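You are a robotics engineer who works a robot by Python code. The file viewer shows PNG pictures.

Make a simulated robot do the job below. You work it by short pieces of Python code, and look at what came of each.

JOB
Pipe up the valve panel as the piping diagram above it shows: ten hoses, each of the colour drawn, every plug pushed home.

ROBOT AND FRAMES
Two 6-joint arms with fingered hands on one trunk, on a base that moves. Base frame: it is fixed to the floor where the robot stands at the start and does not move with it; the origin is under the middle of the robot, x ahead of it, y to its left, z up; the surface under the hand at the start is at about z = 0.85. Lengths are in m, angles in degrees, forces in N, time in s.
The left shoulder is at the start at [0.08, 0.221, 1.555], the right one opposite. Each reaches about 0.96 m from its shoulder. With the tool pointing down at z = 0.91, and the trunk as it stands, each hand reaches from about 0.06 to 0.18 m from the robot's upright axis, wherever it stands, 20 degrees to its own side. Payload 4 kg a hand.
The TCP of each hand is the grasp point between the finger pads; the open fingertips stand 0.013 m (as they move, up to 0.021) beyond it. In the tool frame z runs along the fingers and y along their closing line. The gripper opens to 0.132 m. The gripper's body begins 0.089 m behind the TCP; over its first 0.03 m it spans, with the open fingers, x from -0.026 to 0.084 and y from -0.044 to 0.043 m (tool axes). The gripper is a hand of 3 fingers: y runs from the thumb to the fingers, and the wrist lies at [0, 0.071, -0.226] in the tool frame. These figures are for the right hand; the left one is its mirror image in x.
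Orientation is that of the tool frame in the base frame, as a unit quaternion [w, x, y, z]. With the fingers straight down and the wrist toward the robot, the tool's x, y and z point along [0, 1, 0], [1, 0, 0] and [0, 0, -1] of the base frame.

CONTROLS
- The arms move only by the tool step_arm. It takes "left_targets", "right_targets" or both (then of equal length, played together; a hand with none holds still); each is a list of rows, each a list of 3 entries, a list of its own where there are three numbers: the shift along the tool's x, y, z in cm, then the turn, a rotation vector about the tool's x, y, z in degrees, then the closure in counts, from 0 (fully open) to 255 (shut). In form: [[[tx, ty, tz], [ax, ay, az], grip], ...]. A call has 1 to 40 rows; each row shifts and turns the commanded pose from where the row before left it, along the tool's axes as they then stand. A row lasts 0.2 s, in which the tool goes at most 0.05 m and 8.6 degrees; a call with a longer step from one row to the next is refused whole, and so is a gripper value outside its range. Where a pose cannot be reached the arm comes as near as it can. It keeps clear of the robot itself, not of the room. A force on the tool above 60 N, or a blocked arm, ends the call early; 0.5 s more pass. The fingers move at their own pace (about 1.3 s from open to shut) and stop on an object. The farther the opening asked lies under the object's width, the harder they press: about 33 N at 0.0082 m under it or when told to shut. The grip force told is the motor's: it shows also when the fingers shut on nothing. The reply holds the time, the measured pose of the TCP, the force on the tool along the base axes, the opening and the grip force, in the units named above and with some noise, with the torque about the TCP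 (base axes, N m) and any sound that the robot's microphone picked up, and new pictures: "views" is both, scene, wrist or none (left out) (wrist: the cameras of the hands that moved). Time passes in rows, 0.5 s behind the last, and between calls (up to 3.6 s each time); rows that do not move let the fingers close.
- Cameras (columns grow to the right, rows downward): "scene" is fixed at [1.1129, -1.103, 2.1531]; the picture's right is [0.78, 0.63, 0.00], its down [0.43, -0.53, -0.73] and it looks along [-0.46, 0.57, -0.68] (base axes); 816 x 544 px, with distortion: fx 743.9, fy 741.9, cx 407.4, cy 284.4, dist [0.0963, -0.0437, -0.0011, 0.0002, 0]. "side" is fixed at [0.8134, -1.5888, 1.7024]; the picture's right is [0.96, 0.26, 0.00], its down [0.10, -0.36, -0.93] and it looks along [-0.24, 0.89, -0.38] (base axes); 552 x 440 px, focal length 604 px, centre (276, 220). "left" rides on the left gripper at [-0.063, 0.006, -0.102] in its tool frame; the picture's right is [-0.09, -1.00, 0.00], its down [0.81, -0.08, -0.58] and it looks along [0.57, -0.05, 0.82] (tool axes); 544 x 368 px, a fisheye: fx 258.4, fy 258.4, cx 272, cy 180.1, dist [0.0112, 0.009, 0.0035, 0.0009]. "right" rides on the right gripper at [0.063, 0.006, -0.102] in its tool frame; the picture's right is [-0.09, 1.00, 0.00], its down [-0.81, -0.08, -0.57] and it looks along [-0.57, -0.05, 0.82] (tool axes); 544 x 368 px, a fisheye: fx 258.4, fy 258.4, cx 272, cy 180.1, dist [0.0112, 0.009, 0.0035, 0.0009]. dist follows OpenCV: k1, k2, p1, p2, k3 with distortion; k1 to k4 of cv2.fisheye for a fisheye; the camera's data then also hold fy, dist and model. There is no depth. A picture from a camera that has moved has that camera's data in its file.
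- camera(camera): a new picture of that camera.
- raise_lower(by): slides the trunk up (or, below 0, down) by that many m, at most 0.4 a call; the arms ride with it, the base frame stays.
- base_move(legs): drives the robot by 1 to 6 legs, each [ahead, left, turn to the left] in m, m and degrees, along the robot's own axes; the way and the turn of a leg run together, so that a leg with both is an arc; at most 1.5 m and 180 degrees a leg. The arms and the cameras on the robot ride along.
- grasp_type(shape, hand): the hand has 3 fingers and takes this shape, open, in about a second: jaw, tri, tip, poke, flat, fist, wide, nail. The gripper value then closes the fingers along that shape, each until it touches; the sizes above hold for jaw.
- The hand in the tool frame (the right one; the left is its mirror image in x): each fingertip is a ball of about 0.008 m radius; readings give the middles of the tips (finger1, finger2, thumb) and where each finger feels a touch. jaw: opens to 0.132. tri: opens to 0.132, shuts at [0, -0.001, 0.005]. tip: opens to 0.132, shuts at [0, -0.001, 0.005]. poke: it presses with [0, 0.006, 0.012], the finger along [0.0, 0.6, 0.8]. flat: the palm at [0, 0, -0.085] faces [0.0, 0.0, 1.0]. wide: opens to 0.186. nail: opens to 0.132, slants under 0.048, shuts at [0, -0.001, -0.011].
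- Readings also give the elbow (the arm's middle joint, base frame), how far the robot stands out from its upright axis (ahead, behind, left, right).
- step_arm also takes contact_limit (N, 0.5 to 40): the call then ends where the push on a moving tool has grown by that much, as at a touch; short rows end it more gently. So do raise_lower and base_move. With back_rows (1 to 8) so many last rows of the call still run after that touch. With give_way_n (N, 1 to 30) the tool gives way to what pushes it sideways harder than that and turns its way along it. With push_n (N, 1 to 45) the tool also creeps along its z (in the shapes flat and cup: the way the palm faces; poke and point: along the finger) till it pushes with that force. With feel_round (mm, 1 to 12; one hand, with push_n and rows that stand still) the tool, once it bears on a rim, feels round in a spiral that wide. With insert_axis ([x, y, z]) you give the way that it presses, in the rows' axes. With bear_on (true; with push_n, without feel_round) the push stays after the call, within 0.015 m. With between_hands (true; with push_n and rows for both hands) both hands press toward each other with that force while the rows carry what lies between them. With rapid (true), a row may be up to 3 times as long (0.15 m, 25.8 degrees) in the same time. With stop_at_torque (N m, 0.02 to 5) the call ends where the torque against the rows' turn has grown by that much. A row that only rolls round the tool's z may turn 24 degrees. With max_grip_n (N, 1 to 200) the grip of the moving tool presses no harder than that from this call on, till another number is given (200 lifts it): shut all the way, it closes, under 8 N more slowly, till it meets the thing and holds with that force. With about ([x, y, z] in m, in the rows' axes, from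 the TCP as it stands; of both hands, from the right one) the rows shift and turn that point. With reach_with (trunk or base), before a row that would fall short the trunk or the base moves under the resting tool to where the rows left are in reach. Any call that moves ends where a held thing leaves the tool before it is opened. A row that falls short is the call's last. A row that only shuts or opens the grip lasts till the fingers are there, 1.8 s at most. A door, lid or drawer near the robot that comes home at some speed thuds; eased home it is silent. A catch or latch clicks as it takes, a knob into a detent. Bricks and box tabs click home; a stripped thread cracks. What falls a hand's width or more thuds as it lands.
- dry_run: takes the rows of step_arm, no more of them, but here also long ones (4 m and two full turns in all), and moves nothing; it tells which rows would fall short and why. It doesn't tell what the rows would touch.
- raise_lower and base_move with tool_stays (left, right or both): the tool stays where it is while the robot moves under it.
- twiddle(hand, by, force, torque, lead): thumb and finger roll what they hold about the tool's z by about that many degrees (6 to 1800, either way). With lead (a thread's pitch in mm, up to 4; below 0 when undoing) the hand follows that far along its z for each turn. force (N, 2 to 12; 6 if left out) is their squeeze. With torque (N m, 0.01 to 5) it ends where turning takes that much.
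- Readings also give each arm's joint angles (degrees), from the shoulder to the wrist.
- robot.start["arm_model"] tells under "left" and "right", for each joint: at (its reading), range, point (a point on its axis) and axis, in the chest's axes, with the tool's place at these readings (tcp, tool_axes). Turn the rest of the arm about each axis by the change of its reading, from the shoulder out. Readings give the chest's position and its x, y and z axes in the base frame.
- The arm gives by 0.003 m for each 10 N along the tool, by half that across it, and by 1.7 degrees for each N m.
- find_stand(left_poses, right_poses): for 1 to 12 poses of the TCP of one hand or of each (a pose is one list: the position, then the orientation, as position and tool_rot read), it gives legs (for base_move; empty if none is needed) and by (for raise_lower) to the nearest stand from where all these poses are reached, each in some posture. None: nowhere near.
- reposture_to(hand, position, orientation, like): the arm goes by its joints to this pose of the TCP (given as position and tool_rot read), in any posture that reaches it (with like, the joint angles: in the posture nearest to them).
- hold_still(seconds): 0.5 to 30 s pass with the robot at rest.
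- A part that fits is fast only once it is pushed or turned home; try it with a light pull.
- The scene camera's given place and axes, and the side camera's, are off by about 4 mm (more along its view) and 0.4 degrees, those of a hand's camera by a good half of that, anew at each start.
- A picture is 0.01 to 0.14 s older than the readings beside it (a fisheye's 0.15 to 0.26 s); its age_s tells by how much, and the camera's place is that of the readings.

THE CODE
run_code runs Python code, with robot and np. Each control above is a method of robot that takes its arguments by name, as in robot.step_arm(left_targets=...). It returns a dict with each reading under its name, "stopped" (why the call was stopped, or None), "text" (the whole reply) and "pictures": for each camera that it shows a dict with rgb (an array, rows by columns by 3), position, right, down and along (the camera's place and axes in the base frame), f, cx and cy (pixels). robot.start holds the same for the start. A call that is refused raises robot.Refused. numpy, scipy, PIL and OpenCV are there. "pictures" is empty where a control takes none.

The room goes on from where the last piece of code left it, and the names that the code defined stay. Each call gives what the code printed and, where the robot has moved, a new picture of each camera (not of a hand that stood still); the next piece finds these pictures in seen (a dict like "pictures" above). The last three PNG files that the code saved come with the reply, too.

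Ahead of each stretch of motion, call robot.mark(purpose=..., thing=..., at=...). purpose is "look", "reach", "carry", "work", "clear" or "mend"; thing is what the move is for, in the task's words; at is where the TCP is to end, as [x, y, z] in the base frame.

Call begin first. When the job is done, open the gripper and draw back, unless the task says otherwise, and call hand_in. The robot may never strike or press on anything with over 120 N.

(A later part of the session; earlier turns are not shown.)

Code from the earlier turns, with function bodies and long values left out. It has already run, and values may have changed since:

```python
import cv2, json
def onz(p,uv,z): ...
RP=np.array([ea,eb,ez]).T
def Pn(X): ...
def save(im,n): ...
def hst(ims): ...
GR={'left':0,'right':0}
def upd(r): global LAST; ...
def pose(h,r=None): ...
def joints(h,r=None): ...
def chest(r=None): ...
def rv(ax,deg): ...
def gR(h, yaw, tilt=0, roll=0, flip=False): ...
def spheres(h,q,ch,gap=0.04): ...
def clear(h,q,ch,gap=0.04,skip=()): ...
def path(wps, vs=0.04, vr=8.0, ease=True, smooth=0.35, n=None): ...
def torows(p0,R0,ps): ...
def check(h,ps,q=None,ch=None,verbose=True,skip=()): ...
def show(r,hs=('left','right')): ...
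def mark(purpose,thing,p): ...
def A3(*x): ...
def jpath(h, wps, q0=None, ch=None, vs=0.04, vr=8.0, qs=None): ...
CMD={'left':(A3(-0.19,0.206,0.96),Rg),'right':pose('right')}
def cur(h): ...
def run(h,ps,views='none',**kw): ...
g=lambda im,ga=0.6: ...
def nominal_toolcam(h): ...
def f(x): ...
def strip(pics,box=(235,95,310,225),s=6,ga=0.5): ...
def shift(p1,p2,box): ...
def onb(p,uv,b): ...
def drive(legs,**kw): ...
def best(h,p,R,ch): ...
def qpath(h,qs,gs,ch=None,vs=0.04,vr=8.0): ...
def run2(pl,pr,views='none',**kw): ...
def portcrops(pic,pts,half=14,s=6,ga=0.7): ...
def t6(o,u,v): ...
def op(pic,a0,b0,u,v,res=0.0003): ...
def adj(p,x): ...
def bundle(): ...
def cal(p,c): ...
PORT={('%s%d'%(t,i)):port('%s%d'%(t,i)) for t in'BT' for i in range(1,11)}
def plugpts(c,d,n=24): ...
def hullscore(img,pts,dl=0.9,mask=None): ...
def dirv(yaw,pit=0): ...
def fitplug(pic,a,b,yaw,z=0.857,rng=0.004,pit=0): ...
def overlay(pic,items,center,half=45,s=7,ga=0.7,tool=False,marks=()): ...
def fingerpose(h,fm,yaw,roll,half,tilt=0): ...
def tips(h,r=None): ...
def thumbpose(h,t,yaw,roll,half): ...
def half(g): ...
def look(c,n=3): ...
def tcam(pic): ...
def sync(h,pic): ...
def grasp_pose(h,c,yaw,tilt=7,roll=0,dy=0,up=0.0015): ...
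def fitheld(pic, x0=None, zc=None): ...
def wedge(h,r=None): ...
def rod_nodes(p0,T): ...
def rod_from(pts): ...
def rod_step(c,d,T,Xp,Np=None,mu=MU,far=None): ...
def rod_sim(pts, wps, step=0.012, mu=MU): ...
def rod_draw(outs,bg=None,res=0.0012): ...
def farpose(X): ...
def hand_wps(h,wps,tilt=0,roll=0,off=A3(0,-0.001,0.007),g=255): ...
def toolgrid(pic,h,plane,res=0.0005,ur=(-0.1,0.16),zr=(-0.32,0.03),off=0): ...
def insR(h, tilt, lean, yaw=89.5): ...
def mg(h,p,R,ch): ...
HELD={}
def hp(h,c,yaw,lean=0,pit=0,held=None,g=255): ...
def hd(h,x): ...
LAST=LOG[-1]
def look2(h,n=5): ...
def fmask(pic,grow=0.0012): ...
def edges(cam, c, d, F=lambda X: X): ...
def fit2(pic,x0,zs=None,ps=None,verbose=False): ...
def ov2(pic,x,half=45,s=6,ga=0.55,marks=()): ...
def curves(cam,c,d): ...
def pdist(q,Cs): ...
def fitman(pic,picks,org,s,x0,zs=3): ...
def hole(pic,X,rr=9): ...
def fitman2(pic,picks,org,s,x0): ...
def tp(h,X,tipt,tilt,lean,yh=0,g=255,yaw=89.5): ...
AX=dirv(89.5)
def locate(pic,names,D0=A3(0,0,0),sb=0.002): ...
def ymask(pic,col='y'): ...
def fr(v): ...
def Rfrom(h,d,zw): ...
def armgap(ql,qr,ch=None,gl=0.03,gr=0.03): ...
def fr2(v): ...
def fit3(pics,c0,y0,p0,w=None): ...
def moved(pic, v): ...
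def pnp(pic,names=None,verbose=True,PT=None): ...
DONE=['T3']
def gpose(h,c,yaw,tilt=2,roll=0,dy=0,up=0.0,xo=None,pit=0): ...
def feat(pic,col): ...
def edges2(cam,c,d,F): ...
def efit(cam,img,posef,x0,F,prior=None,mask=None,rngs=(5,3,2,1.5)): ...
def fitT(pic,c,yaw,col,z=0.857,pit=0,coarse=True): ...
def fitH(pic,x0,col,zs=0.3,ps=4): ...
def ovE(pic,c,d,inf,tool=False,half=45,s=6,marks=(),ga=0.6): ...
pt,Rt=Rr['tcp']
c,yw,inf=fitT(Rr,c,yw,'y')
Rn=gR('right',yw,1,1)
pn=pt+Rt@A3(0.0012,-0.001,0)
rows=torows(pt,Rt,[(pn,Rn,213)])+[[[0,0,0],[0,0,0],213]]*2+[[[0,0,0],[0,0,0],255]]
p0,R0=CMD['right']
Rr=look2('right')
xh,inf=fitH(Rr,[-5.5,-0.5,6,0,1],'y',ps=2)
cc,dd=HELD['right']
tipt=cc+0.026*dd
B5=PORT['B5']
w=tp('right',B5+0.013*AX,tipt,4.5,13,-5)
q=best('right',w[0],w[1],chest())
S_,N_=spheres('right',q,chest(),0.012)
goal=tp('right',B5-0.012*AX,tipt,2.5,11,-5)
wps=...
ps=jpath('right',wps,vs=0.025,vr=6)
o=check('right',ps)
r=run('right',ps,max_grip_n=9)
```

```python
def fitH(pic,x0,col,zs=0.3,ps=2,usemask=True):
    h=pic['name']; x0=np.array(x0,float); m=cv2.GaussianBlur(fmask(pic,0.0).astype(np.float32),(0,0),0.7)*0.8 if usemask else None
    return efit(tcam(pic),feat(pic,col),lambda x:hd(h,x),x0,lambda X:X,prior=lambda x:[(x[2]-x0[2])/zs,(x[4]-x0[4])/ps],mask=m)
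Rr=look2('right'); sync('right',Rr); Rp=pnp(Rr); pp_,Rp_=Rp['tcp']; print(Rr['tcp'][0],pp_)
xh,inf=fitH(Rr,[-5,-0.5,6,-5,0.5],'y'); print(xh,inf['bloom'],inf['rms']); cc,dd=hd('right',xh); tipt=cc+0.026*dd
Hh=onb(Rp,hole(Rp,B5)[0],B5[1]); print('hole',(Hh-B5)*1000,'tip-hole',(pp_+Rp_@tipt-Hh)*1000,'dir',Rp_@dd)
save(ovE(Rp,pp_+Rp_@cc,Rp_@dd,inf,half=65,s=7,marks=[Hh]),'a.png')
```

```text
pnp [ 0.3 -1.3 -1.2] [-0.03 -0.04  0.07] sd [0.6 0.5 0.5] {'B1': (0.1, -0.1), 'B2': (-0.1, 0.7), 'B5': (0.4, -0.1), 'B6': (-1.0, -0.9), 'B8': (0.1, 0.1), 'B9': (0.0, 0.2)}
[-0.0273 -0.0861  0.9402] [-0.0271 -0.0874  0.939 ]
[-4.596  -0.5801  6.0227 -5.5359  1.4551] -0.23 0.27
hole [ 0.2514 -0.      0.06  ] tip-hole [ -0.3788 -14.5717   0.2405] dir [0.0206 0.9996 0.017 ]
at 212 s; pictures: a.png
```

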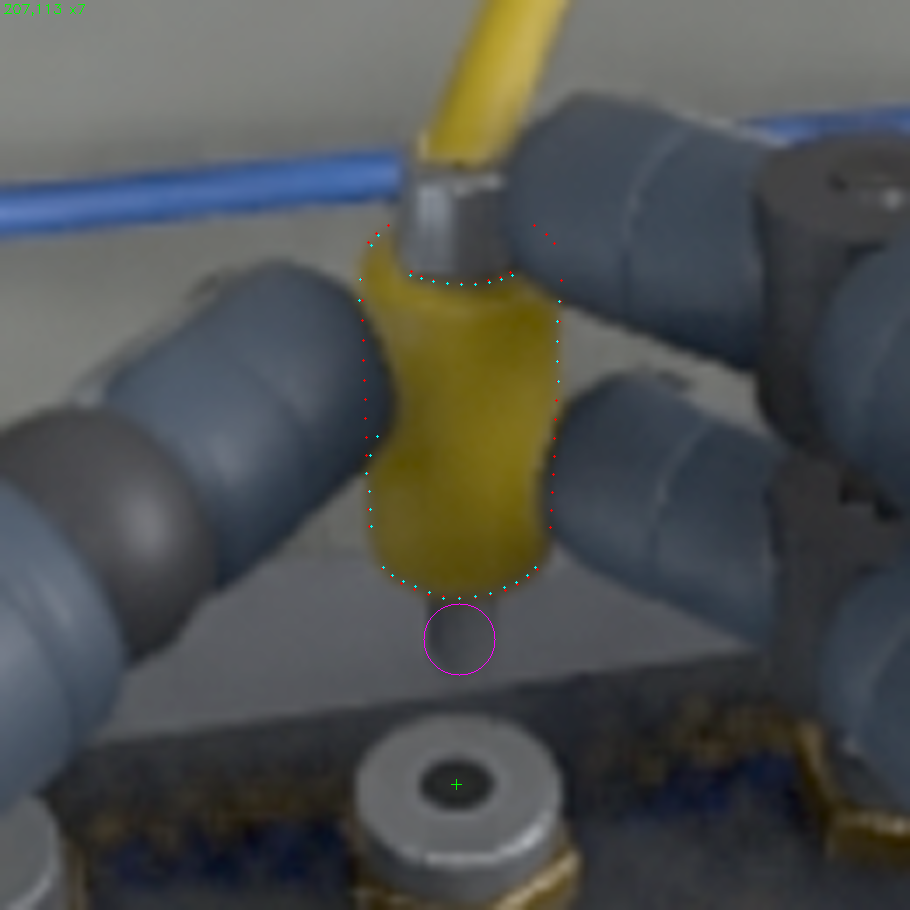

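```python
pt,Rt=Rr['tcp']; e=pp_+Rp_@tipt-Hh; dist=-(e@AX); lat=e+AX*dist; p1=pt-lat+A3(0,0,0.0003)
mark('work','yellow hose, push plug into port 5',pt+AX*(dist+0.013))
ss=np.r_[np.linspace(0,dist-0.003,4)[1:],np.arange(dist-0.0015,dist+0.0066,0.0015)]
ps=[(p1+AX*s,Rt,255) for s in ss]
r=run('right',ps,contact_limit=4,max_grip_n=16); show(r,['right']); print(r['right_fingertips'],wedge('right'))
Rr=look2('right'); xh,inf=fitH(Rr,xh,'y'); print(xh)
save(ovE(Rr,*hd('right',xh),inf,True,half=65,s=7),'a.png')
```

```text
right p [-0.027  -0.0727  0.9404] F [ 0.9284 -2.7328  0.4   ] M [-0.0192  0.0114  0.01  ] gap 0.0072 gf 16.0 q [-29.1  26.7  54.1 -27.3 -91.1 -61.4]
t 213.9 chest [-0.007  -0.6354  1.5847] {'stopped': "stopped in row 7 (right hand): the force on the tool changed by as much as was asked; the commanded pose now lies on the row's line, as far along as the tool got", 'right_touch': [[0.0083, 0.0066, 0.0062], [-0.0106, 0.0071, 0.0061], [-0.0015, -0.006, 0.0051]], "right joints allow a turn about the tool's z of": [240.0, -100.0], 'stopped in row 7 (right hand)': "the force on the tool changed by as much as was asked; the commanded pose now lies on the row's line, as far along as the tool got"}
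[[0.0114, 0.0122, 0.0061], [-0.0115, 0.0111, 0.0058], [0.0005, -0.0121, 0.0042]] [(1, np.float64(-3.1)), (4, np.float64(0.9)), (8, np.float64(-2.0))]
[-4.7872 -0.0371  6.024  -5.3111  1.9348]
at 214 s; pictures: scene, right, side, a.png
```

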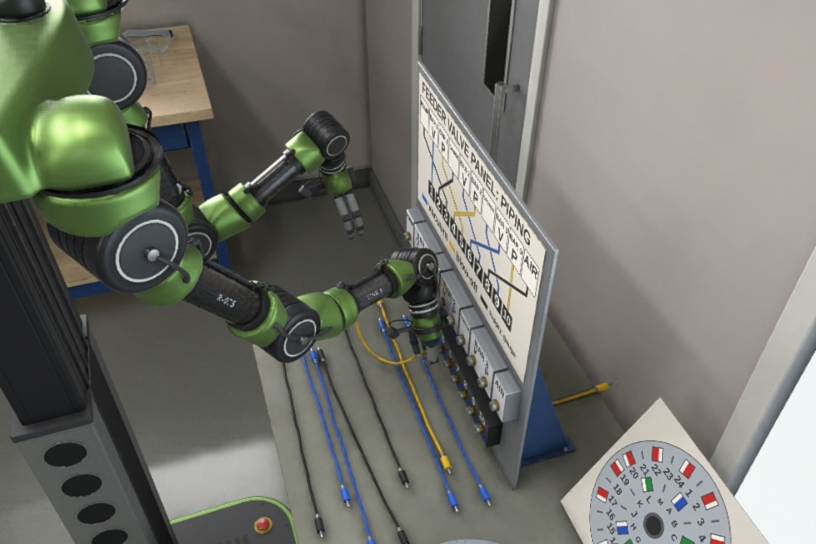

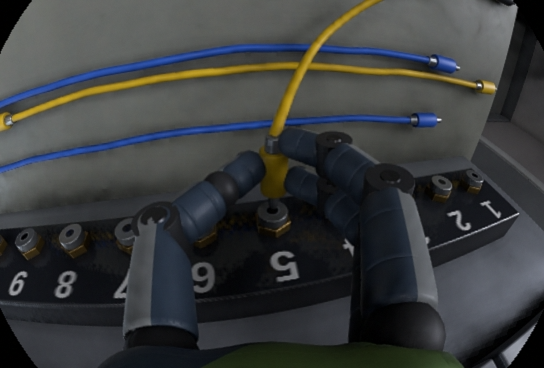

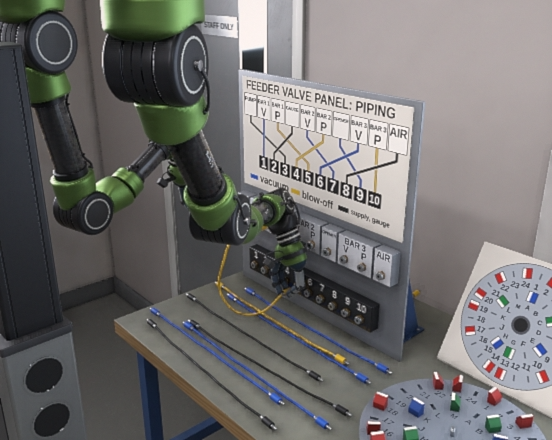

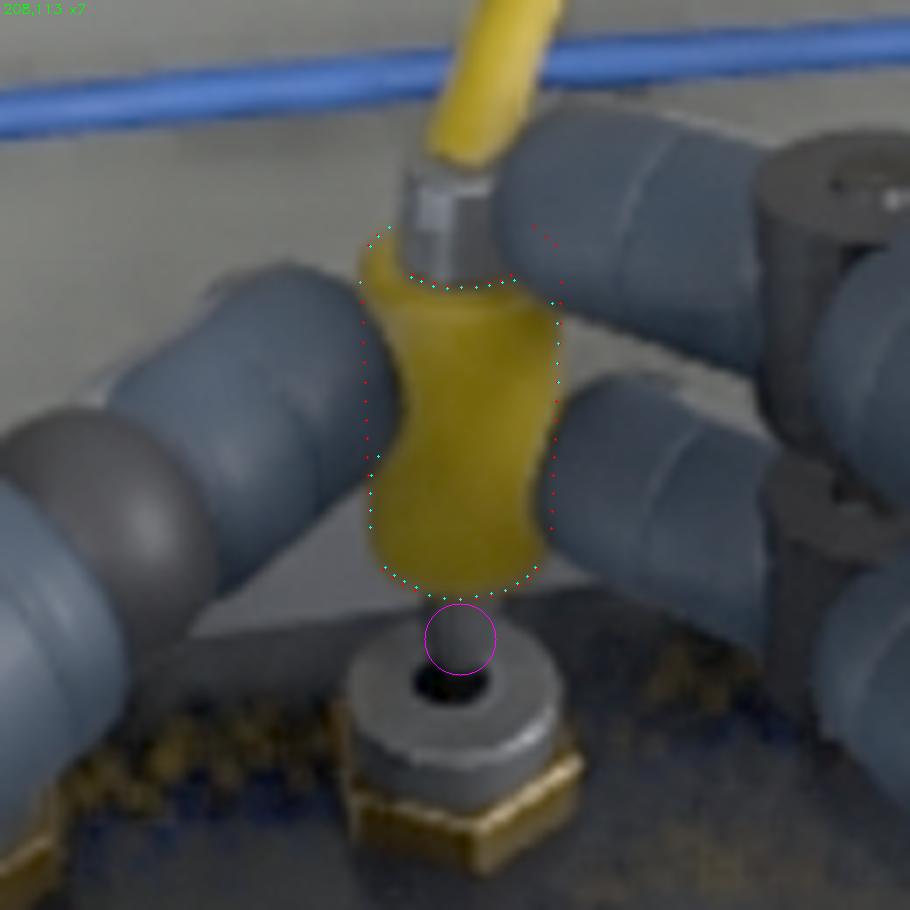

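```python
p0,R0=pose('right'); CMD['right']=(p0,R0); dn=R0[:,2]-AX*(R0[:,2]@AX)
tipt=tipt+A3(-0.0014,0,0.0017); front=tipt-0.013*dd
X0=p0+R0@front-dn*0.0021-R0[:,1]*0.0008-AX*0.001
def lean_pose(X,R0,dt,front): R=rv(A3(1,0,0),dt)@R0; return (X-R@front,R,255)
ps=[lean_pose(X0,R0,0,front)]*2+[lean_pose(X0+AX*s,R0,np.clip((s-0.004)/0.008,0,1)*2.5,front) for s in np.arange(0.002,0.0101,0.002)]
r=run('right',ps,contact_limit=9,max_grip_n=18); show(r,['right']); print(r['right_fingertips'],wedge('right'))
Rr=look2('right'); xh,inf=fitH(Rr,xh,'y'); print(xh)
save(ovE(Rr,*hd('right',xh),inf,True,half=65,s=7),'a.png')
```

```text
right p [-0.0251 -0.066   0.9401] F [ 0.0131 -6.2968  1.1   ] M [-0.003  -0.0138  0.02  ] gap 0.0078 gf 18.5 q [-28.9  27.   53.8 -28.1 -89.9 -61. ]
t 215.9 chest [-0.0074 -0.637   1.5849] {'stopped': None, 'right_touch': [[0.0087, 0.0075, 0.0052], [-0.0109, 0.0063, 0.0059], [-0.001, -0.0062, 0.0035]], "right joints allow a turn about the tool's z of": [250.0, -100.0]}
[[0.0114, 0.0122, 0.0061], [-0.0119, 0.0133, 0.0047], [-0.0002, -0.0124, 0.0037]] [(-11, np.float64(-2.7)), (10, np.float64(1.0)), (-2, np.float64(-0.8))]
[-5.3703  0.146   5.9739 -5.0519 -1.5213]
at 216 s; pictures: scene, right, side, a.png
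```

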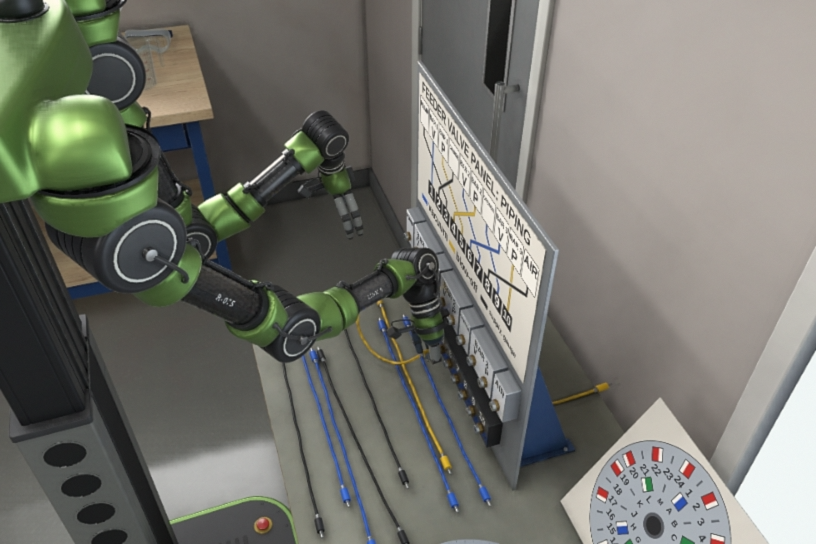

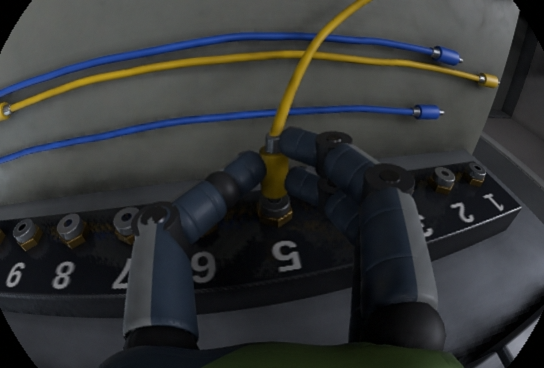

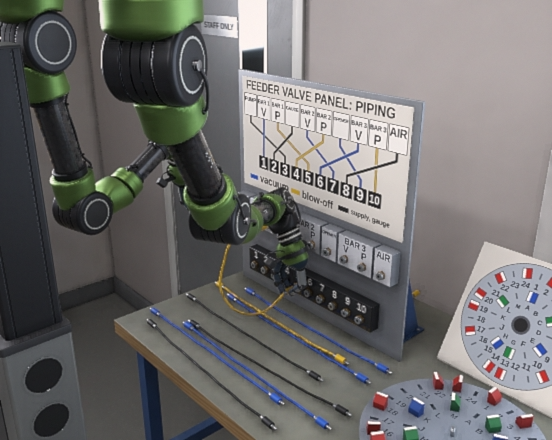

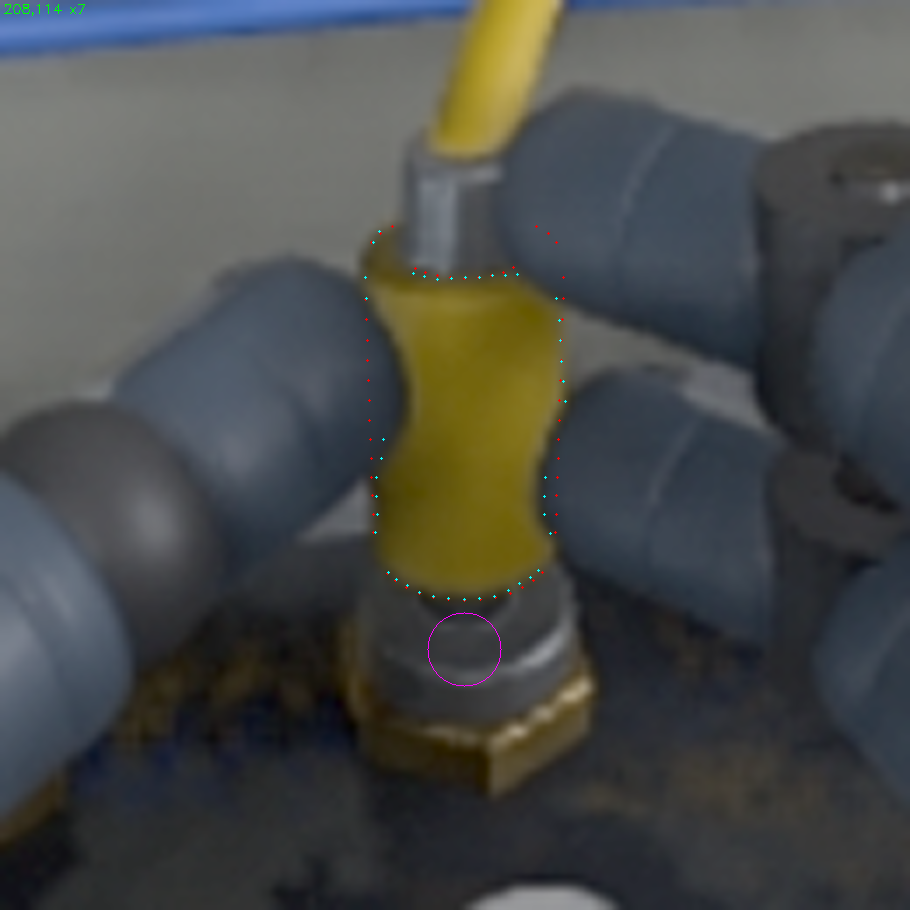

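```python
p0,R0=CMD['right']; X0=p0+R0@front+A3(-0.0003,0,0.0003)
ps=[lean_pose(X0+AX*s,R0,min(1,s/0.008)*0.7,front) for s in np.arange(0.002,0.0161,0.002)]
r=run('right',ps,contact_limit=14,max_grip_n=20); show(r,['right']); print(r['right_fingertips'],wedge('right'))
Rr=look2('right'); xh,inf=fitH(Rr,xh,'y'); print(xh)
save(ovE(Rr,*hd('right',xh),inf,True,half=65,s=7),'a.png')
```

```text
right p [-0.025  -0.0586  0.9413] F [-1.866  -7.6268  4.4   ] M [-0.0385  0.0228 -0.01  ] gap 0.0085 gf 20.0 q [-28.7  27.7  52.6 -28.6 -89.2 -61. ]
t 218.0 chest [-0.0079 -0.6357  1.5855] {'stopped': "stopped in row 8 (right hand): the force on the tool changed by as much as was asked; the commanded pose now lies on the row's line, as far along as the tool got", 'right_touch': [[0.0084, 0.008, 0.0056], [-0.0111, 0.008, 0.0056], [0.0005, -0.0053, 0.0038]], "right joints allow a turn about the tool's z of": [250.0, -100.0], 'heard': 'snap', 'stopped in row 8 (right hand)': "the force on the tool changed by as much as was asked; the commanded pose now lies on the row's line, as far along as the tool got"}
[[0.0114, 0.0122, 0.0061], [-0.0119, 0.0134, 0.0061], [0.0002, -0.0113, 0.003]] [(-7, np.float64(-3.0)), (-5, np.float64(0.8)), (8, np.float64(0.3))]
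[-5.2483  0.5479  5.9707 -4.9735 -0.2007]
at 218 s; pictures: scene, right, side, a.png
```

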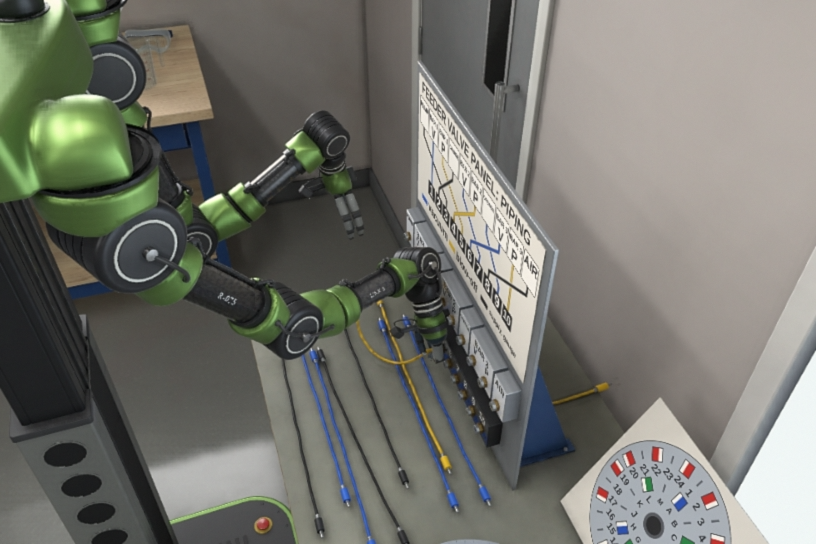

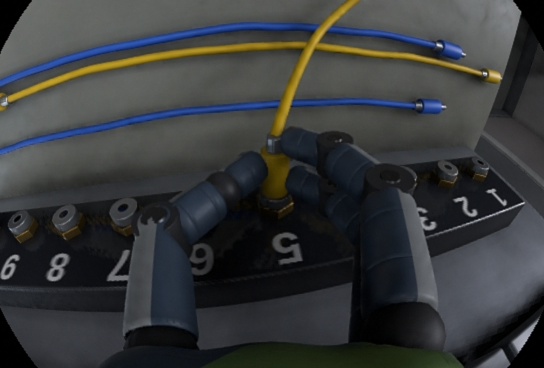

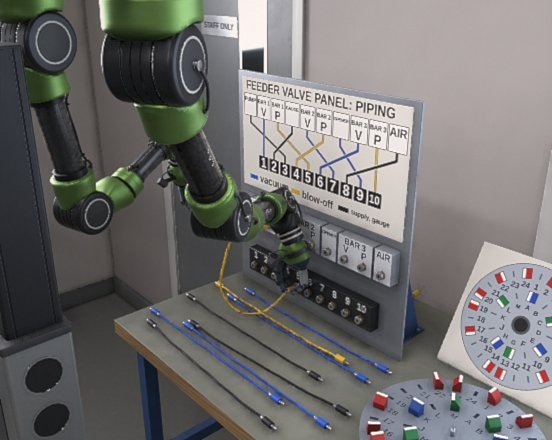

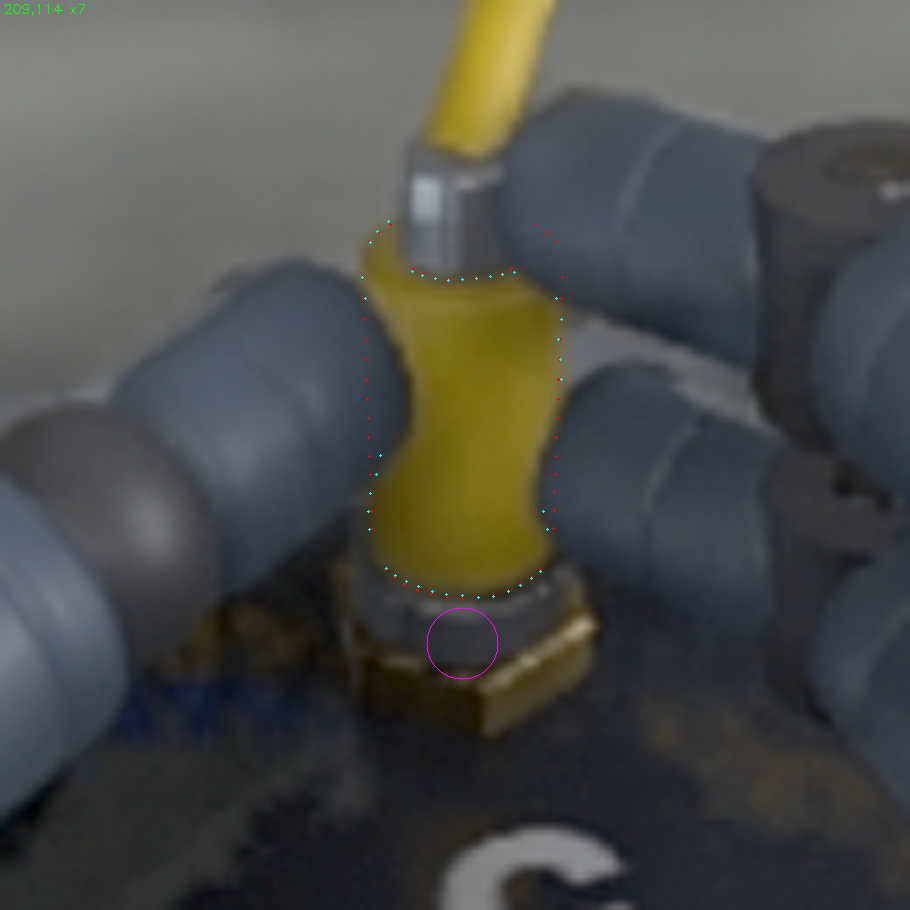

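```python
DONE.append('B5')
Rr=look2('right'); Rp=pnp(Rr); pp_,Rp_=Rp['tcp']; cs=B5-0.013*AX; print('pnp tool',Rp_.T@(cs-pp_)*1000,Rp_.T@AX)
print('read tool',Rr['tcp'][1].T@(cs-Rr['tcp'][0])*1000)
S1=look('scene',8)
for nm,(a_,b_,y_,col) in dict(L3r=(0.281,-0.123,0,'b'),L1r=(0.289,-0.06,0,'b'),L2r=(0.199,-0.106,0,'y'),L5r=(0.203,-0.197,0,'k')).items(): print(nm,fitplug(S1,a_,b_,y_))
def release(h,back=0.010,up=0.03,g=208):
    p,R=pose(h)[0],CMD[h][1]; F=np.array(LAST[h+'_contact_force'])@RP; CMD[h]=(p-F*0.00035,R)
    p=CMD[h][0]+F*0.00035
    return [(p,R,255),(p,R,g+4),(p,R,g)],[(p,R,g),(p-R[:,2]*up-AX*back,R,g)]
def hookpose(h,ball,yaw,tilt,roll=0):
    R=gR(h,yaw,tilt,roll); sx=-1 if h=='left' else 1
    return ball-R@A3(sx*0.012,0.0075,0.0055),R,255
r0,w0=release('right')
hk0=hookpose('right',A3(0.254,-0.104,0.8625),88,18); hk1=hookpose('right',A3(0.250,-0.166,0.8625),84,18)
wps=w0+[(A3(0.1,-0.115,0.97),gR('right',88,12,8),240),(hk0[0]+A3(-0.01,0,0.035),hk0[1],255),hk0]
ps=r0+jpath('right',wps,vs=0.035); o=check('right',ps,skip=(('tip','botports'),('finger','botports'),('flange','topports'),('hand','topports')))
check('right',path([hk0,hk1],vs=0.02),q=o['Q'][-1]); print(np.round([p[0] for p in ps[::2]],3)); print([np.round(hk0[0]+hk0[1]@t,4) for t in([0.012,0.0075,0.0055],[-0.012,0.0075,0.0055],[0,-0.009,0.004])])
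```

```text
pnp [-1.5 -0.8  0.1] [-0.01  0.01 -0.1 ] sd [0.7 0.5 0.5] {'B1': (-0.0, 0.0), 'B7': (0.1, 0.0), 'B8': (-0.1, -0.0)}
pnp tool [-6.5031  0.6039  8.2695] [-0.9923 -0.0992  0.0744]
read tool [-5.821   1.9999  8.3745]
L3r (array([ 0.2836, -0.1225,  0.857 ]), np.float64(-1.3785242989477893))
L1r (array([ 0.2908, -0.0589,  0.857 ]), np.float64(-0.9427959539475939))
L2r (array([ 0.2004, -0.1059,  0.857 ]), np.float64(-1.1924350156121908))
L5r (array([ 0.2049, -0.197 ,  0.857 ]), np.float64(0.8150387062912973))
right n 16 ikerr 0.0000 margin 19.0@7 [-22.   9.  85. -32. -96. -65.] maxstep 10 clear 0.002 flange-topblk@0 end [ -3.   6.  68. -45. -68. -63.]
right n 6 ikerr 0.0000 margin 41.8@5 [ -5.  -3.  78. -45. -73. -59.] maxstep 3 clear 0.053 finger-botblk@0 end [ -5.  -3.  78. -45. -73. -59.]
[[-0.025 -0.059  0.941]
 [-0.025 -0.059  0.941]
 [-0.017 -0.073  0.973]
 [ 0.043 -0.099  0.976]
 [ 0.107 -0.115  0.969]
 [ 0.17  -0.105  0.952]
 [ 0.23  -0.095  0.926]
 [ 0.26  -0.094  0.881]]
[array([ 0.254 , -0.104 ,  0.8625]), array([ 0.2548, -0.0812,  0.8699]), array([ 0.2709, -0.0936,  0.8676])]
at 218 s; pictures: none, as the robot has not moved
```

```python
hk0=hookpose('right',A3(0.274,-0.103,0.8612),88,15); hk1=hookpose('right',A3(0.268,-0.163,0.8612),82,15)
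wps=w0+[(A3(0.1,-0.115,0.97),gR('right',88,12,8),240),(hk0[0]+A3(-0.008,0,0.035),hk0[1],255),(hk0[0]+A3(0,0,0.004),hk0[1],255)]
ps=r0+jpath('right',wps,vs=0.035); o=check('right',ps,verbose=False)
mark('clear','yellow hose',w0[1][0]); r=run('right',ps[:5],max_grip_n=12)
mark('reach','blue hose, right plug',hk0[0]); r=run('right',ps[5:]); show(r,['right']); print(tips('right'),wedge('right'))
Rr=look2('right'); c,yw,inf=fitT(Rr,A3(0.283,-0.1225,0.857),0,'b'); print(c,yw,Rr['tcp'][0])
```

```text
right p [ 0.2804 -0.0951  0.8712] F [-0.127   0.7509 -0.3   ] M [-0.0192  0.0114 -0.03  ] gap 0.0 gf 11.8 q [  0.1   6.2  68.6 -44.  -68.3 -66.8]
t 223.2 chest [-0.0066 -0.6362  1.5844] {'stopped': None, "right joints allow a turn about the tool's z of": [260.0, -70.0]}
[[ 0.2769 -0.1049  0.8642]
 [ 0.2778 -0.0824  0.8706]
 [ 0.2823 -0.0946  0.8688]] [None, None, None]
[ 0.2819 -0.1216  0.857 ] -0.901014497621766 [ 0.2813 -0.0963  0.8707]
at 223 s; pictures: scene, right, side
```

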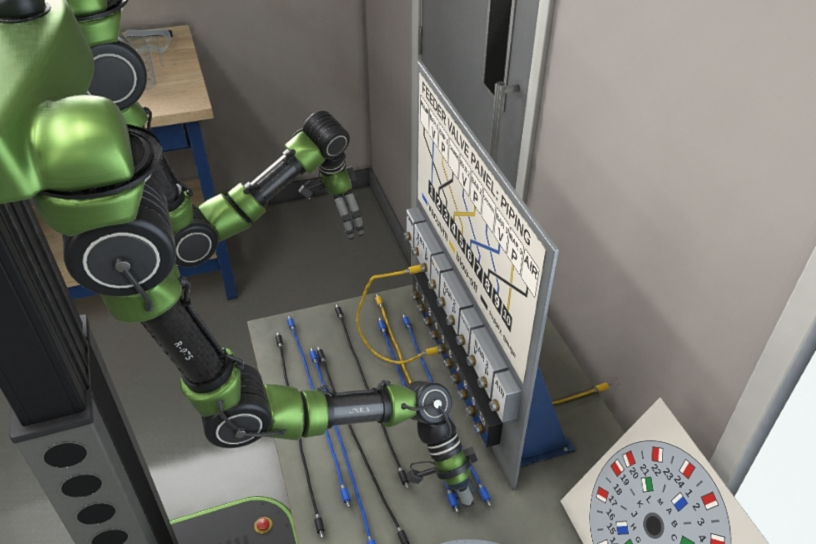

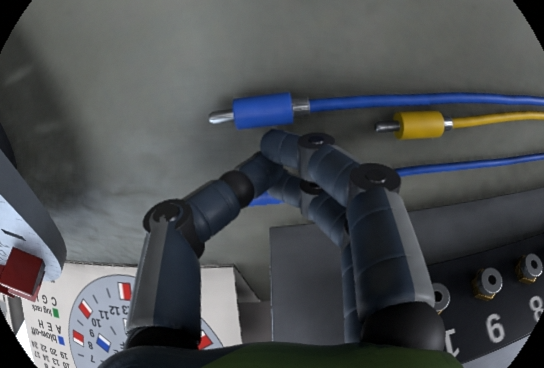

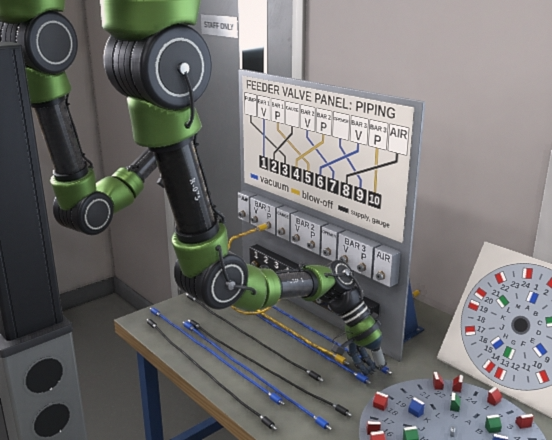

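```python
p0,R0=CMD['right']; pa=p0+A3(-0.002,-0.001,-0.0025); pb=pa+A3(-0.006,-0.060,0)
cg=A3(0.276,-0.181,0.857); pg,Rg=gpose('right',cg,-10,1,4); hov=(pg+A3(0,0,0.028),Rg,203)
ps1=[(pa,R0,255)]+path([(pa,R0,255),(pb,R0,255)],vs=0.014)
w1=(pb+A3(0,0.004,0.022),gR('right',80,12,0),255)
ps2=jpath('right',[(pb,R0,255),w1,hov],q0=check('right',ps1,verbose=False)['Q'][-1],vs=0.03); o=check('right',ps1+ps2)
print(min((p+R@A3(0.012,0.01,0.015))[2] for p,R,g in ps2[2:]))
mark('work','blue hose, slide its plug out from the panel',pb)
r=run('right',ps1,contact_limit=6); show(r,['right']); print(tips('right'),wedge('right'))
if not r['stopped'] and o['margin']>0:
    mark('reach','blue hose, right plug',hov[0]); r=run('right',ps2); show(r,['right'])
```

```text
right n 23 ikerr 0.0000 margin 0.3@22 [   9.   11.   67.    0. -115.    2.] maxstep 7 clear 0.033 wrist-topblk@18 end [   9.   11.   67.    0. -115.    2.]
0.8754558867487954
right p [ 0.2718 -0.158   0.8699] F [0.6426 0.2951 0.2   ] M [-0.0084 -0.0054  0.04  ] gap 0.0 gf 11.9 q [ -1.5  -3.5  79.4 -43.7 -70.2 -66.4]
t 226.4 chest [-0.0066 -0.6368  1.5844] {'stopped': None, "right joints allow a turn about the tool's z of": [260.0, -70.0]}
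[[ 0.2683 -0.1679  0.8629]
 [ 0.2692 -0.1454  0.8693]
 [ 0.2737 -0.1575  0.8675]] [None, None, None]
right p [ 0.2684 -0.1841  0.8885] F [-0.4446 -0.0486  0.5   ] M [0.0306 0.0078 0.03  ] gap 0.0253 gf 0.1 q [   9.1    9.2   70.1    1.  -114.3    2.1]
t 230.1 chest [-0.0065 -0.6362  1.5844] {'stopped': None, "right joints allow a turn about the tool's z of": [170.0, -170.0]}
at 230 s; pictures: scene, right, side
```

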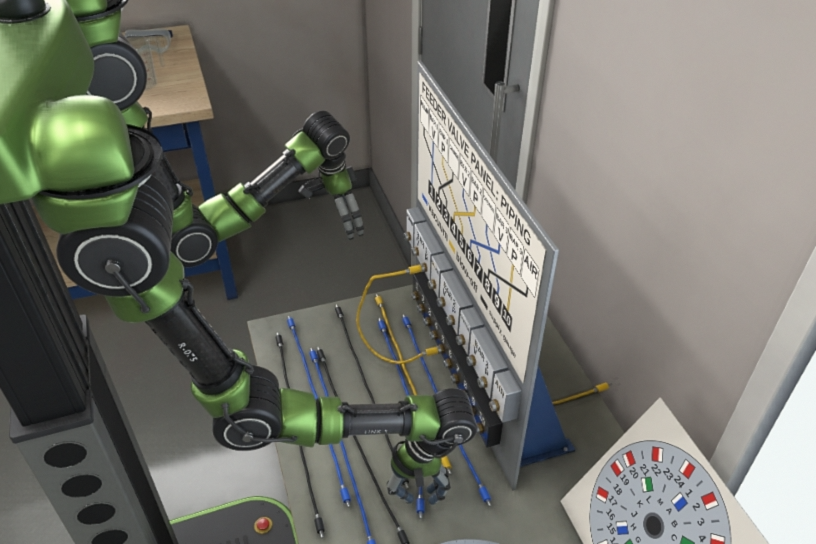

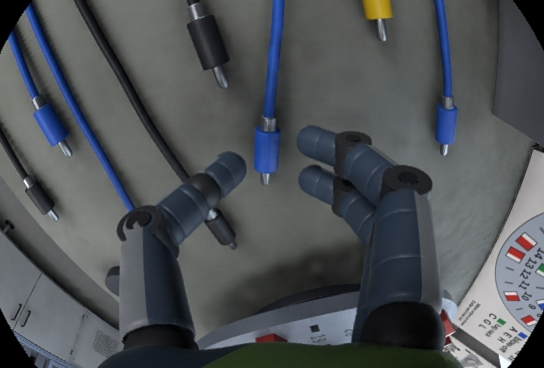

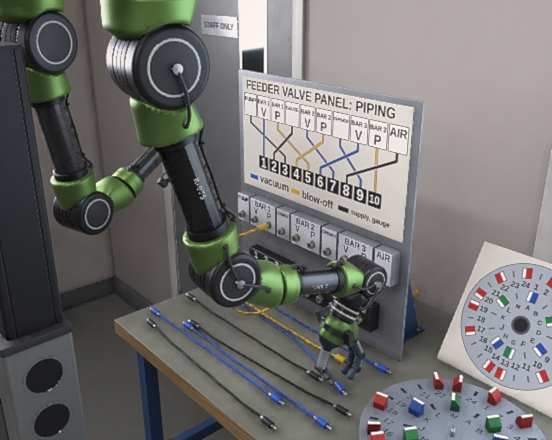

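```python
XO=0.006; COL={}
def aim(h,c0,y0,col,show_=True):
    P=look2(h); sync(h,P); c,yw,inf=fitT(P,A3(c0[0],c0[1],0.857),y0,col); print(h,'plug',c,round(yw,1),'bloom',inf['bloom'],'rms',inf['rms'],'tool',np.round(P['tcp'][1].T@(c-P['tcp'][0])*1000,1))
    return c,yw,ovE(P,c,dirv(yw),inf,half=60,s=5)
def downrows(h,c,yw,g=206,dy=0,diag=0,tilt=1):
    ro=1 if h=='right' else -1
    pg,Rg=gpose(h,c,yw,tilt,ro,dy=dy,up=0.0035); pa,_=gpose(h,c,yw,tilt,ro,dy=dy+diag,up=0.011)
    return path([cur(h),(pa,Rg,g)],vs=0.01,ease=False)+path([(pa,Rg,g),(pg,Rg,g)],vs=0.004,ease=False)
def shut(hs,g=206,n=8,push=4):
    kw={h+'_targets':[[[0,0,0],[0,0,0],GR[h]]]*2+[[[0,0,0],[0,0,0],255]] for h in hs}
    r=upd(robot.step_arm(push_n=push,max_grip_n=n,**kw))
    for h in hs: GR[h]=255; CMD[h]=pose(h)
    return r
def grip(h): print(h,'gap',LAST[h+'_finger_gap'],'gf',LAST[h+'_grasp_force'],'touch',LAST.get(h+'_touch'),[None if w is None else w[0] for w in wedge(h)])
c,yw,im=aim('right',(0.277,-0.183),-15,'b'); save(im,'a.png')
ps=downrows('right',c,yw); o=check('right',ps)
if o['margin']>0 and o['clear']>0.008:
    mark('reach','blue hose, right plug',ps[-1][0]); r=run('right',ps,contact_limit=5); show(r,['right'])
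    r=shut(['right']); grip('right'); p0,R0=CMD['right']
    mark('carry','blue hose',p0+A3(-0.14,0.01,0.01))
    r=run('right',path([cur('right'),(p0+A3(0,0,0.012),R0,255)],vs=0.006,ease=False)); grip('right')
    Rr=look2('right'); xh,inf=fitH(Rr,[-6,0,8,-4,1],'b'); print(xh,inf['bloom'],inf['rms'])
    save(hst([im,ovE(Rr,*hd('right',xh),inf,True,half=60,s=5)]),'a.png')
```

```text
right plug [ 0.2725 -0.1851  0.857 ] -19.0 bloom 0.52 rms 0.26 tool [-4.5 -4.1 30. ]
right n 4 ikerr 0.0000 margin 1.6@0 [   9.   12.   64.    3. -113.    6.] maxstep 6 clear 0.020 wrist-topports@3 end [  10.   15.   58.    6. -111.   10.]
right p [ 0.2678 -0.1813  0.8664] F [-0.6314  0.4259 -1.2   ] M [-0.006  -0.0276 -0.02  ] gap 0.0253 gf 0.1 q [   9.8   13.8   59.2    5.5 -111.7   10.2]
t 231.5 chest [-0.0064 -0.6361  1.5844] {'stopped': None, "right joints allow a turn about the tool's z of": [160.0, -180.0]}
right gap 0.0107 gf 7.5 touch [[0.0082, 0.0063, 0.0049], [-0.0105, 0.0075, 0.0049], [0.0016, -0.0093, 0.006]] [6, 2, 24]
right gap 0.0097 gf 5.7 touch [[0.0084, 0.0074, 0.0064], [-0.0104, 0.0062, 0.005], [-0.0017, -0.0067, 0.0054]] [21, 3, 12]
[-6.7612 -1.2493  7.9423 -4.4745  0.2008] 0.51 0.26
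at 234 s; pictures: scene, right, side, a.png
```

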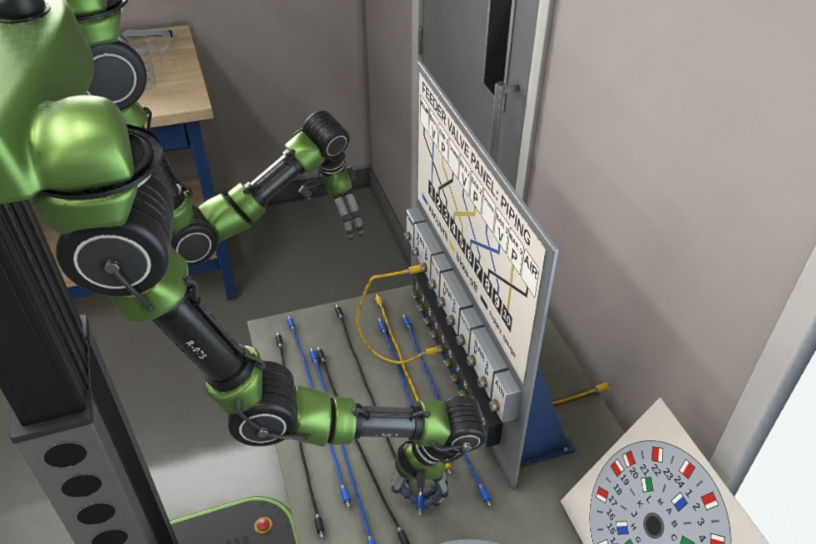

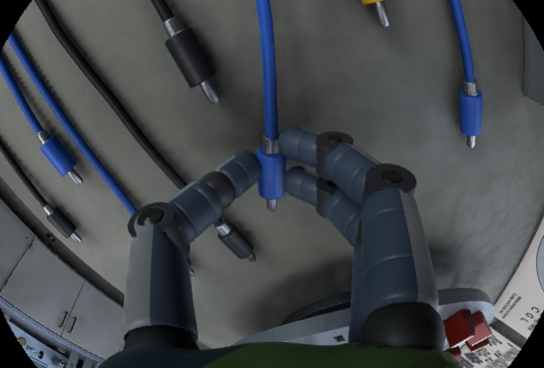

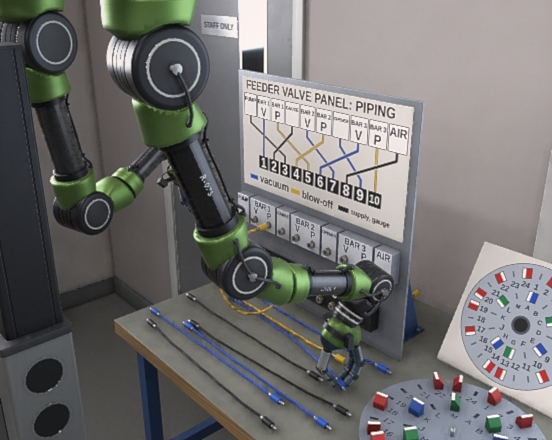

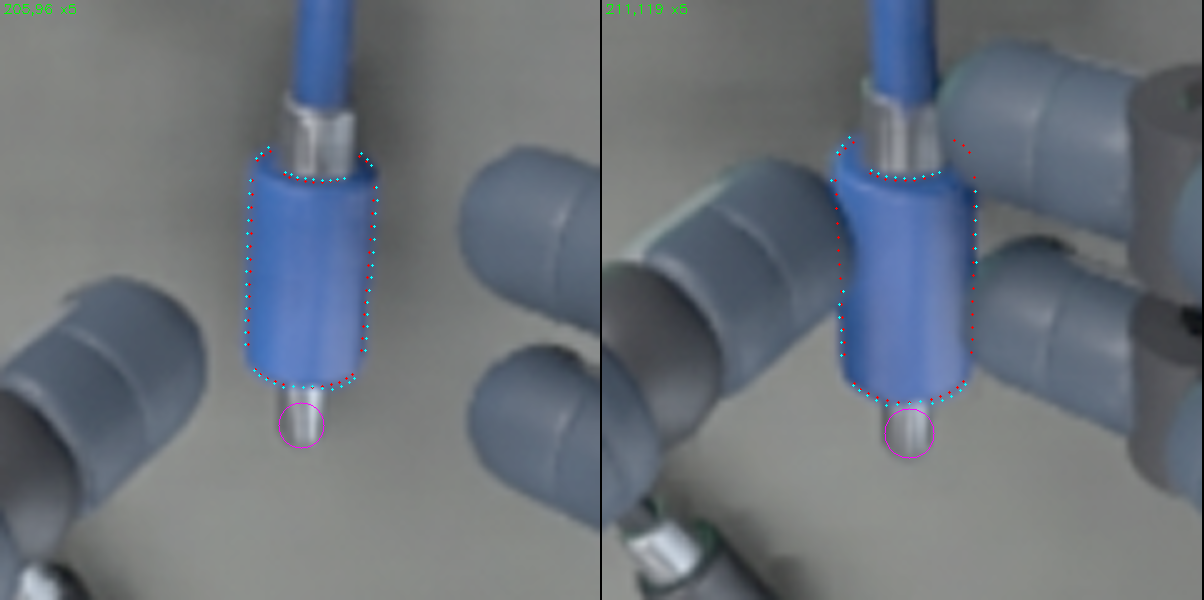

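```python
sync('right',Rr); HELD['right']=hd('right',xh); XH={'right':xh}; COL['right']='b'
wps=[cur('right'),hp('right',A3(0.225,-0.16,0.878),-12,10),hp('right',A3(0.138,-0.14,0.876),-4,16)]
psr=path(wps,vs=0.02,vr=5); o=check('right',psr)
for ro in(10,15,20):
    pg,Rg=gpose('left',A3(-0.35,-0.116,0.85),180,-5,-ro); print(ro,[np.round(best('left',pg+A3(0,0,u),Rg,chest())) for u in(0,0.04)],clear('left',best('left',pg,Rg,chest()),chest()))
pg,Rg=gpose('left',A3(-0.35,-0.116,0.85),180,0,-18); hov=(pg-Rg[:,2]*0.05,Rg,195)
psl=qpath('left',[best('left',hov[0],Rg,chest())],[195]); ol=check('left',psl); print(np.round([p[0] for p in psl[::2]],3))
```

```text
right n 10 ikerr 0.0000 margin 2.0@0 [   9.   13.   62.    5. -113.   10.] maxstep 3 clear 0.022 wrist-topports@0 end [ -11.   10.   69.    3. -103.   12.]
10 [array([ 15.,  26.,  39.,  -4., -96., -17.]), array([  15.,   22.,   54.,   -4., -106.,  -18.])] (np.float64(0.038866531323361375), 'wrist', 'topblk')
15 [array([ 16.,  21.,  48.,  -3., -94., -18.]), array([  16.,   17.,   61.,   -3., -103.,  -19.])] (np.float64(0.051501465604822605), 'wrist', 'topblk')
20 [array([ 17.,  17.,  55.,  -2., -92., -19.]), array([  17.,   14.,   66.,   -2., -100.,  -20.])] (np.float64(0.06648123806397903), 'wrist', 'topblk')
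left n 14 ikerr 0.0000 margin 8.9@0 [  13.    5.  110.  -14. -106. -102.] maxstep 8 clear 0.053 finger-topports@4 end [  14.   11.   71.   -6. -103.  -15.]
[[-0.29  -0.146  1.095]
 [-0.29  -0.13   1.068]
 [-0.295 -0.115  1.035]
 [-0.304 -0.108  1.002]
 [-0.316 -0.107  0.968]
 [-0.33  -0.116  0.934]
 [-0.342 -0.129  0.907]]
at 234 s; pictures: none, as the robot has not moved
```

```python
mark('carry','blue hose, bring its left plug out from under the yellow loop',psr[-1][0])
r=run2(psl,psr); show(r); grip('right')
```

```text
left p [-0.3432 -0.1337  0.9036] F [0.1438 0.3306 0.8   ] M [ 0.0499 -0.0035  0.02  ] gap 0.0295 gf 0.0 q [  14.8    9.8   73.    -5.8 -103.1  -15.6]
right p [ 0.1316 -0.1425  0.8851] F [-0.6482 -0.6557 -1.1   ] M [-0.0144 -0.0331  0.02  ] gap 0.0096 gf 5.7 q [ -11.2    9.1   70.5    3.5 -103.4   12. ]
t 237.9 chest [-0.0071 -0.636   1.5844] {'stopped': None, 'right_touch': [[0.0089, 0.0067, 0.0053], [-0.0106, 0.0062, 0.0057], [-0.0014, -0.0066, 0.0049]], "left joints allow a turn about the tool's z of": [150.0, -180.0], "right joints allow a turn about the tool's z of": [150.0, -180.0]}
right gap 0.0096 gf 5.7 touch [[0.0089, 0.0067, 0.0053], [-0.0106, 0.0062, 0.0057], [-0.0014, -0.0066, 0.0049]] [8, 10, 7]
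at 238 s; pictures: scene, right, left, side
```

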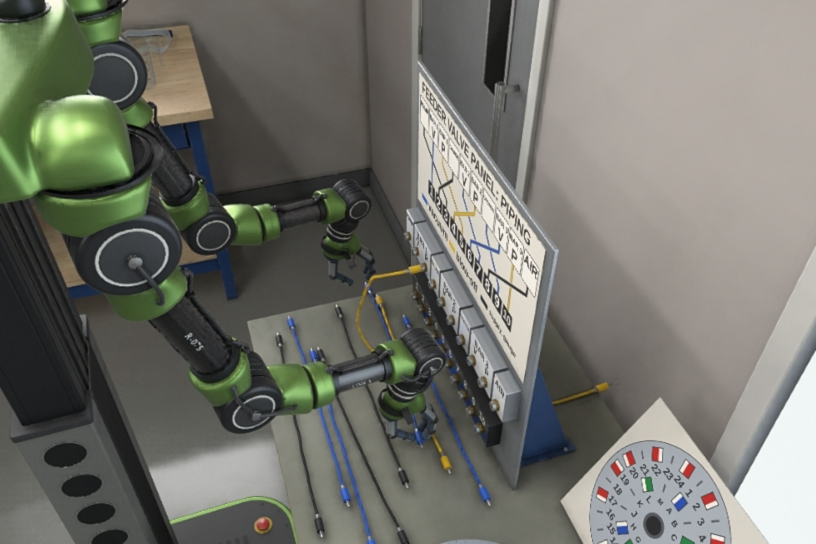

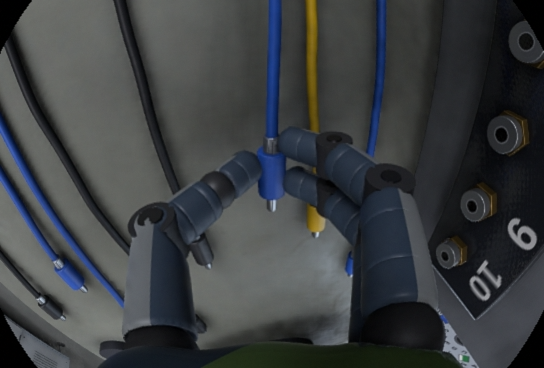

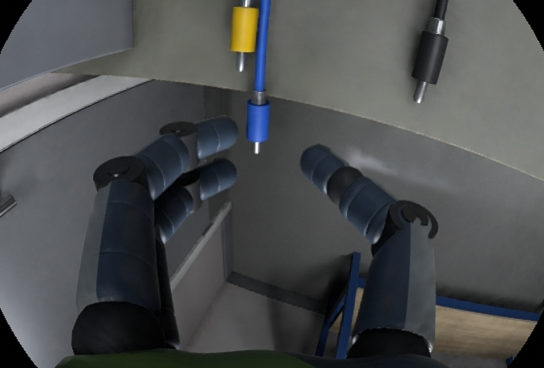

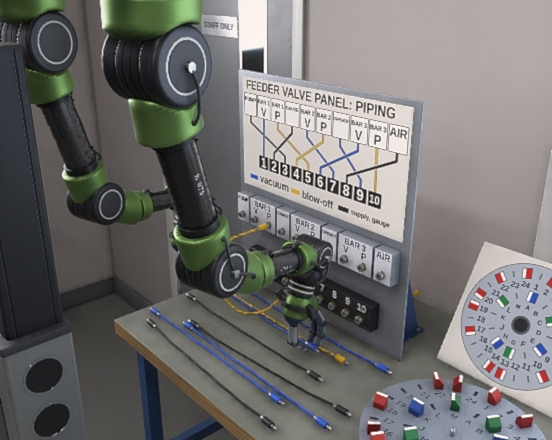

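```python
L=look2('left'); sync('left',L); S1=look('scene',8); D1=look('side',8); res=[]
c0=Pn(onz(L,(258,122),0.852))
for z,pit in((0.853,0),(0.851,-5),(0.848,-10)):
    c,yw,inf=fitT(L,Pn(onz(L,(258,122),z)),178,'b',z=z,pit=pit,coarse=False); print(c,yw,inf['bloom'],inf['rms'])
c,yw,inf=fitT(L,Pn(onz(L,(258,122),0.852)),178,'b',z=0.852,pit=-3,coarse=False)
print('edge',[Pn(onz(L,uv,0.85)) for uv in[(200,85),(290,101),(350,114)]])
save(hst([ovE(L,c,dirv(yw,-3),inf,half=50,s=6),overlay(S1,[(c,dirv(yw,-3))],c,22,13),overlay(D1,[(c,dirv(yw,-3))],c,22,13)]),'a.png')
```

```text
[-0.3484 -0.1066  0.853 ] 181.30359131061266 0.39 0.34
[-0.3489 -0.1059  0.851 ] 179.7905059057703 0.75 0.2
[-0.3498 -0.1048  0.848 ] 178.4416255335202 1.16 0.48
edge [array([-0.331 , -0.0602,  0.85  ]), array([-0.3317, -0.126 ,  0.85  ]), array([-0.3313, -0.164 ,  0.85  ])]
at 238 s; pictures: a.png
```

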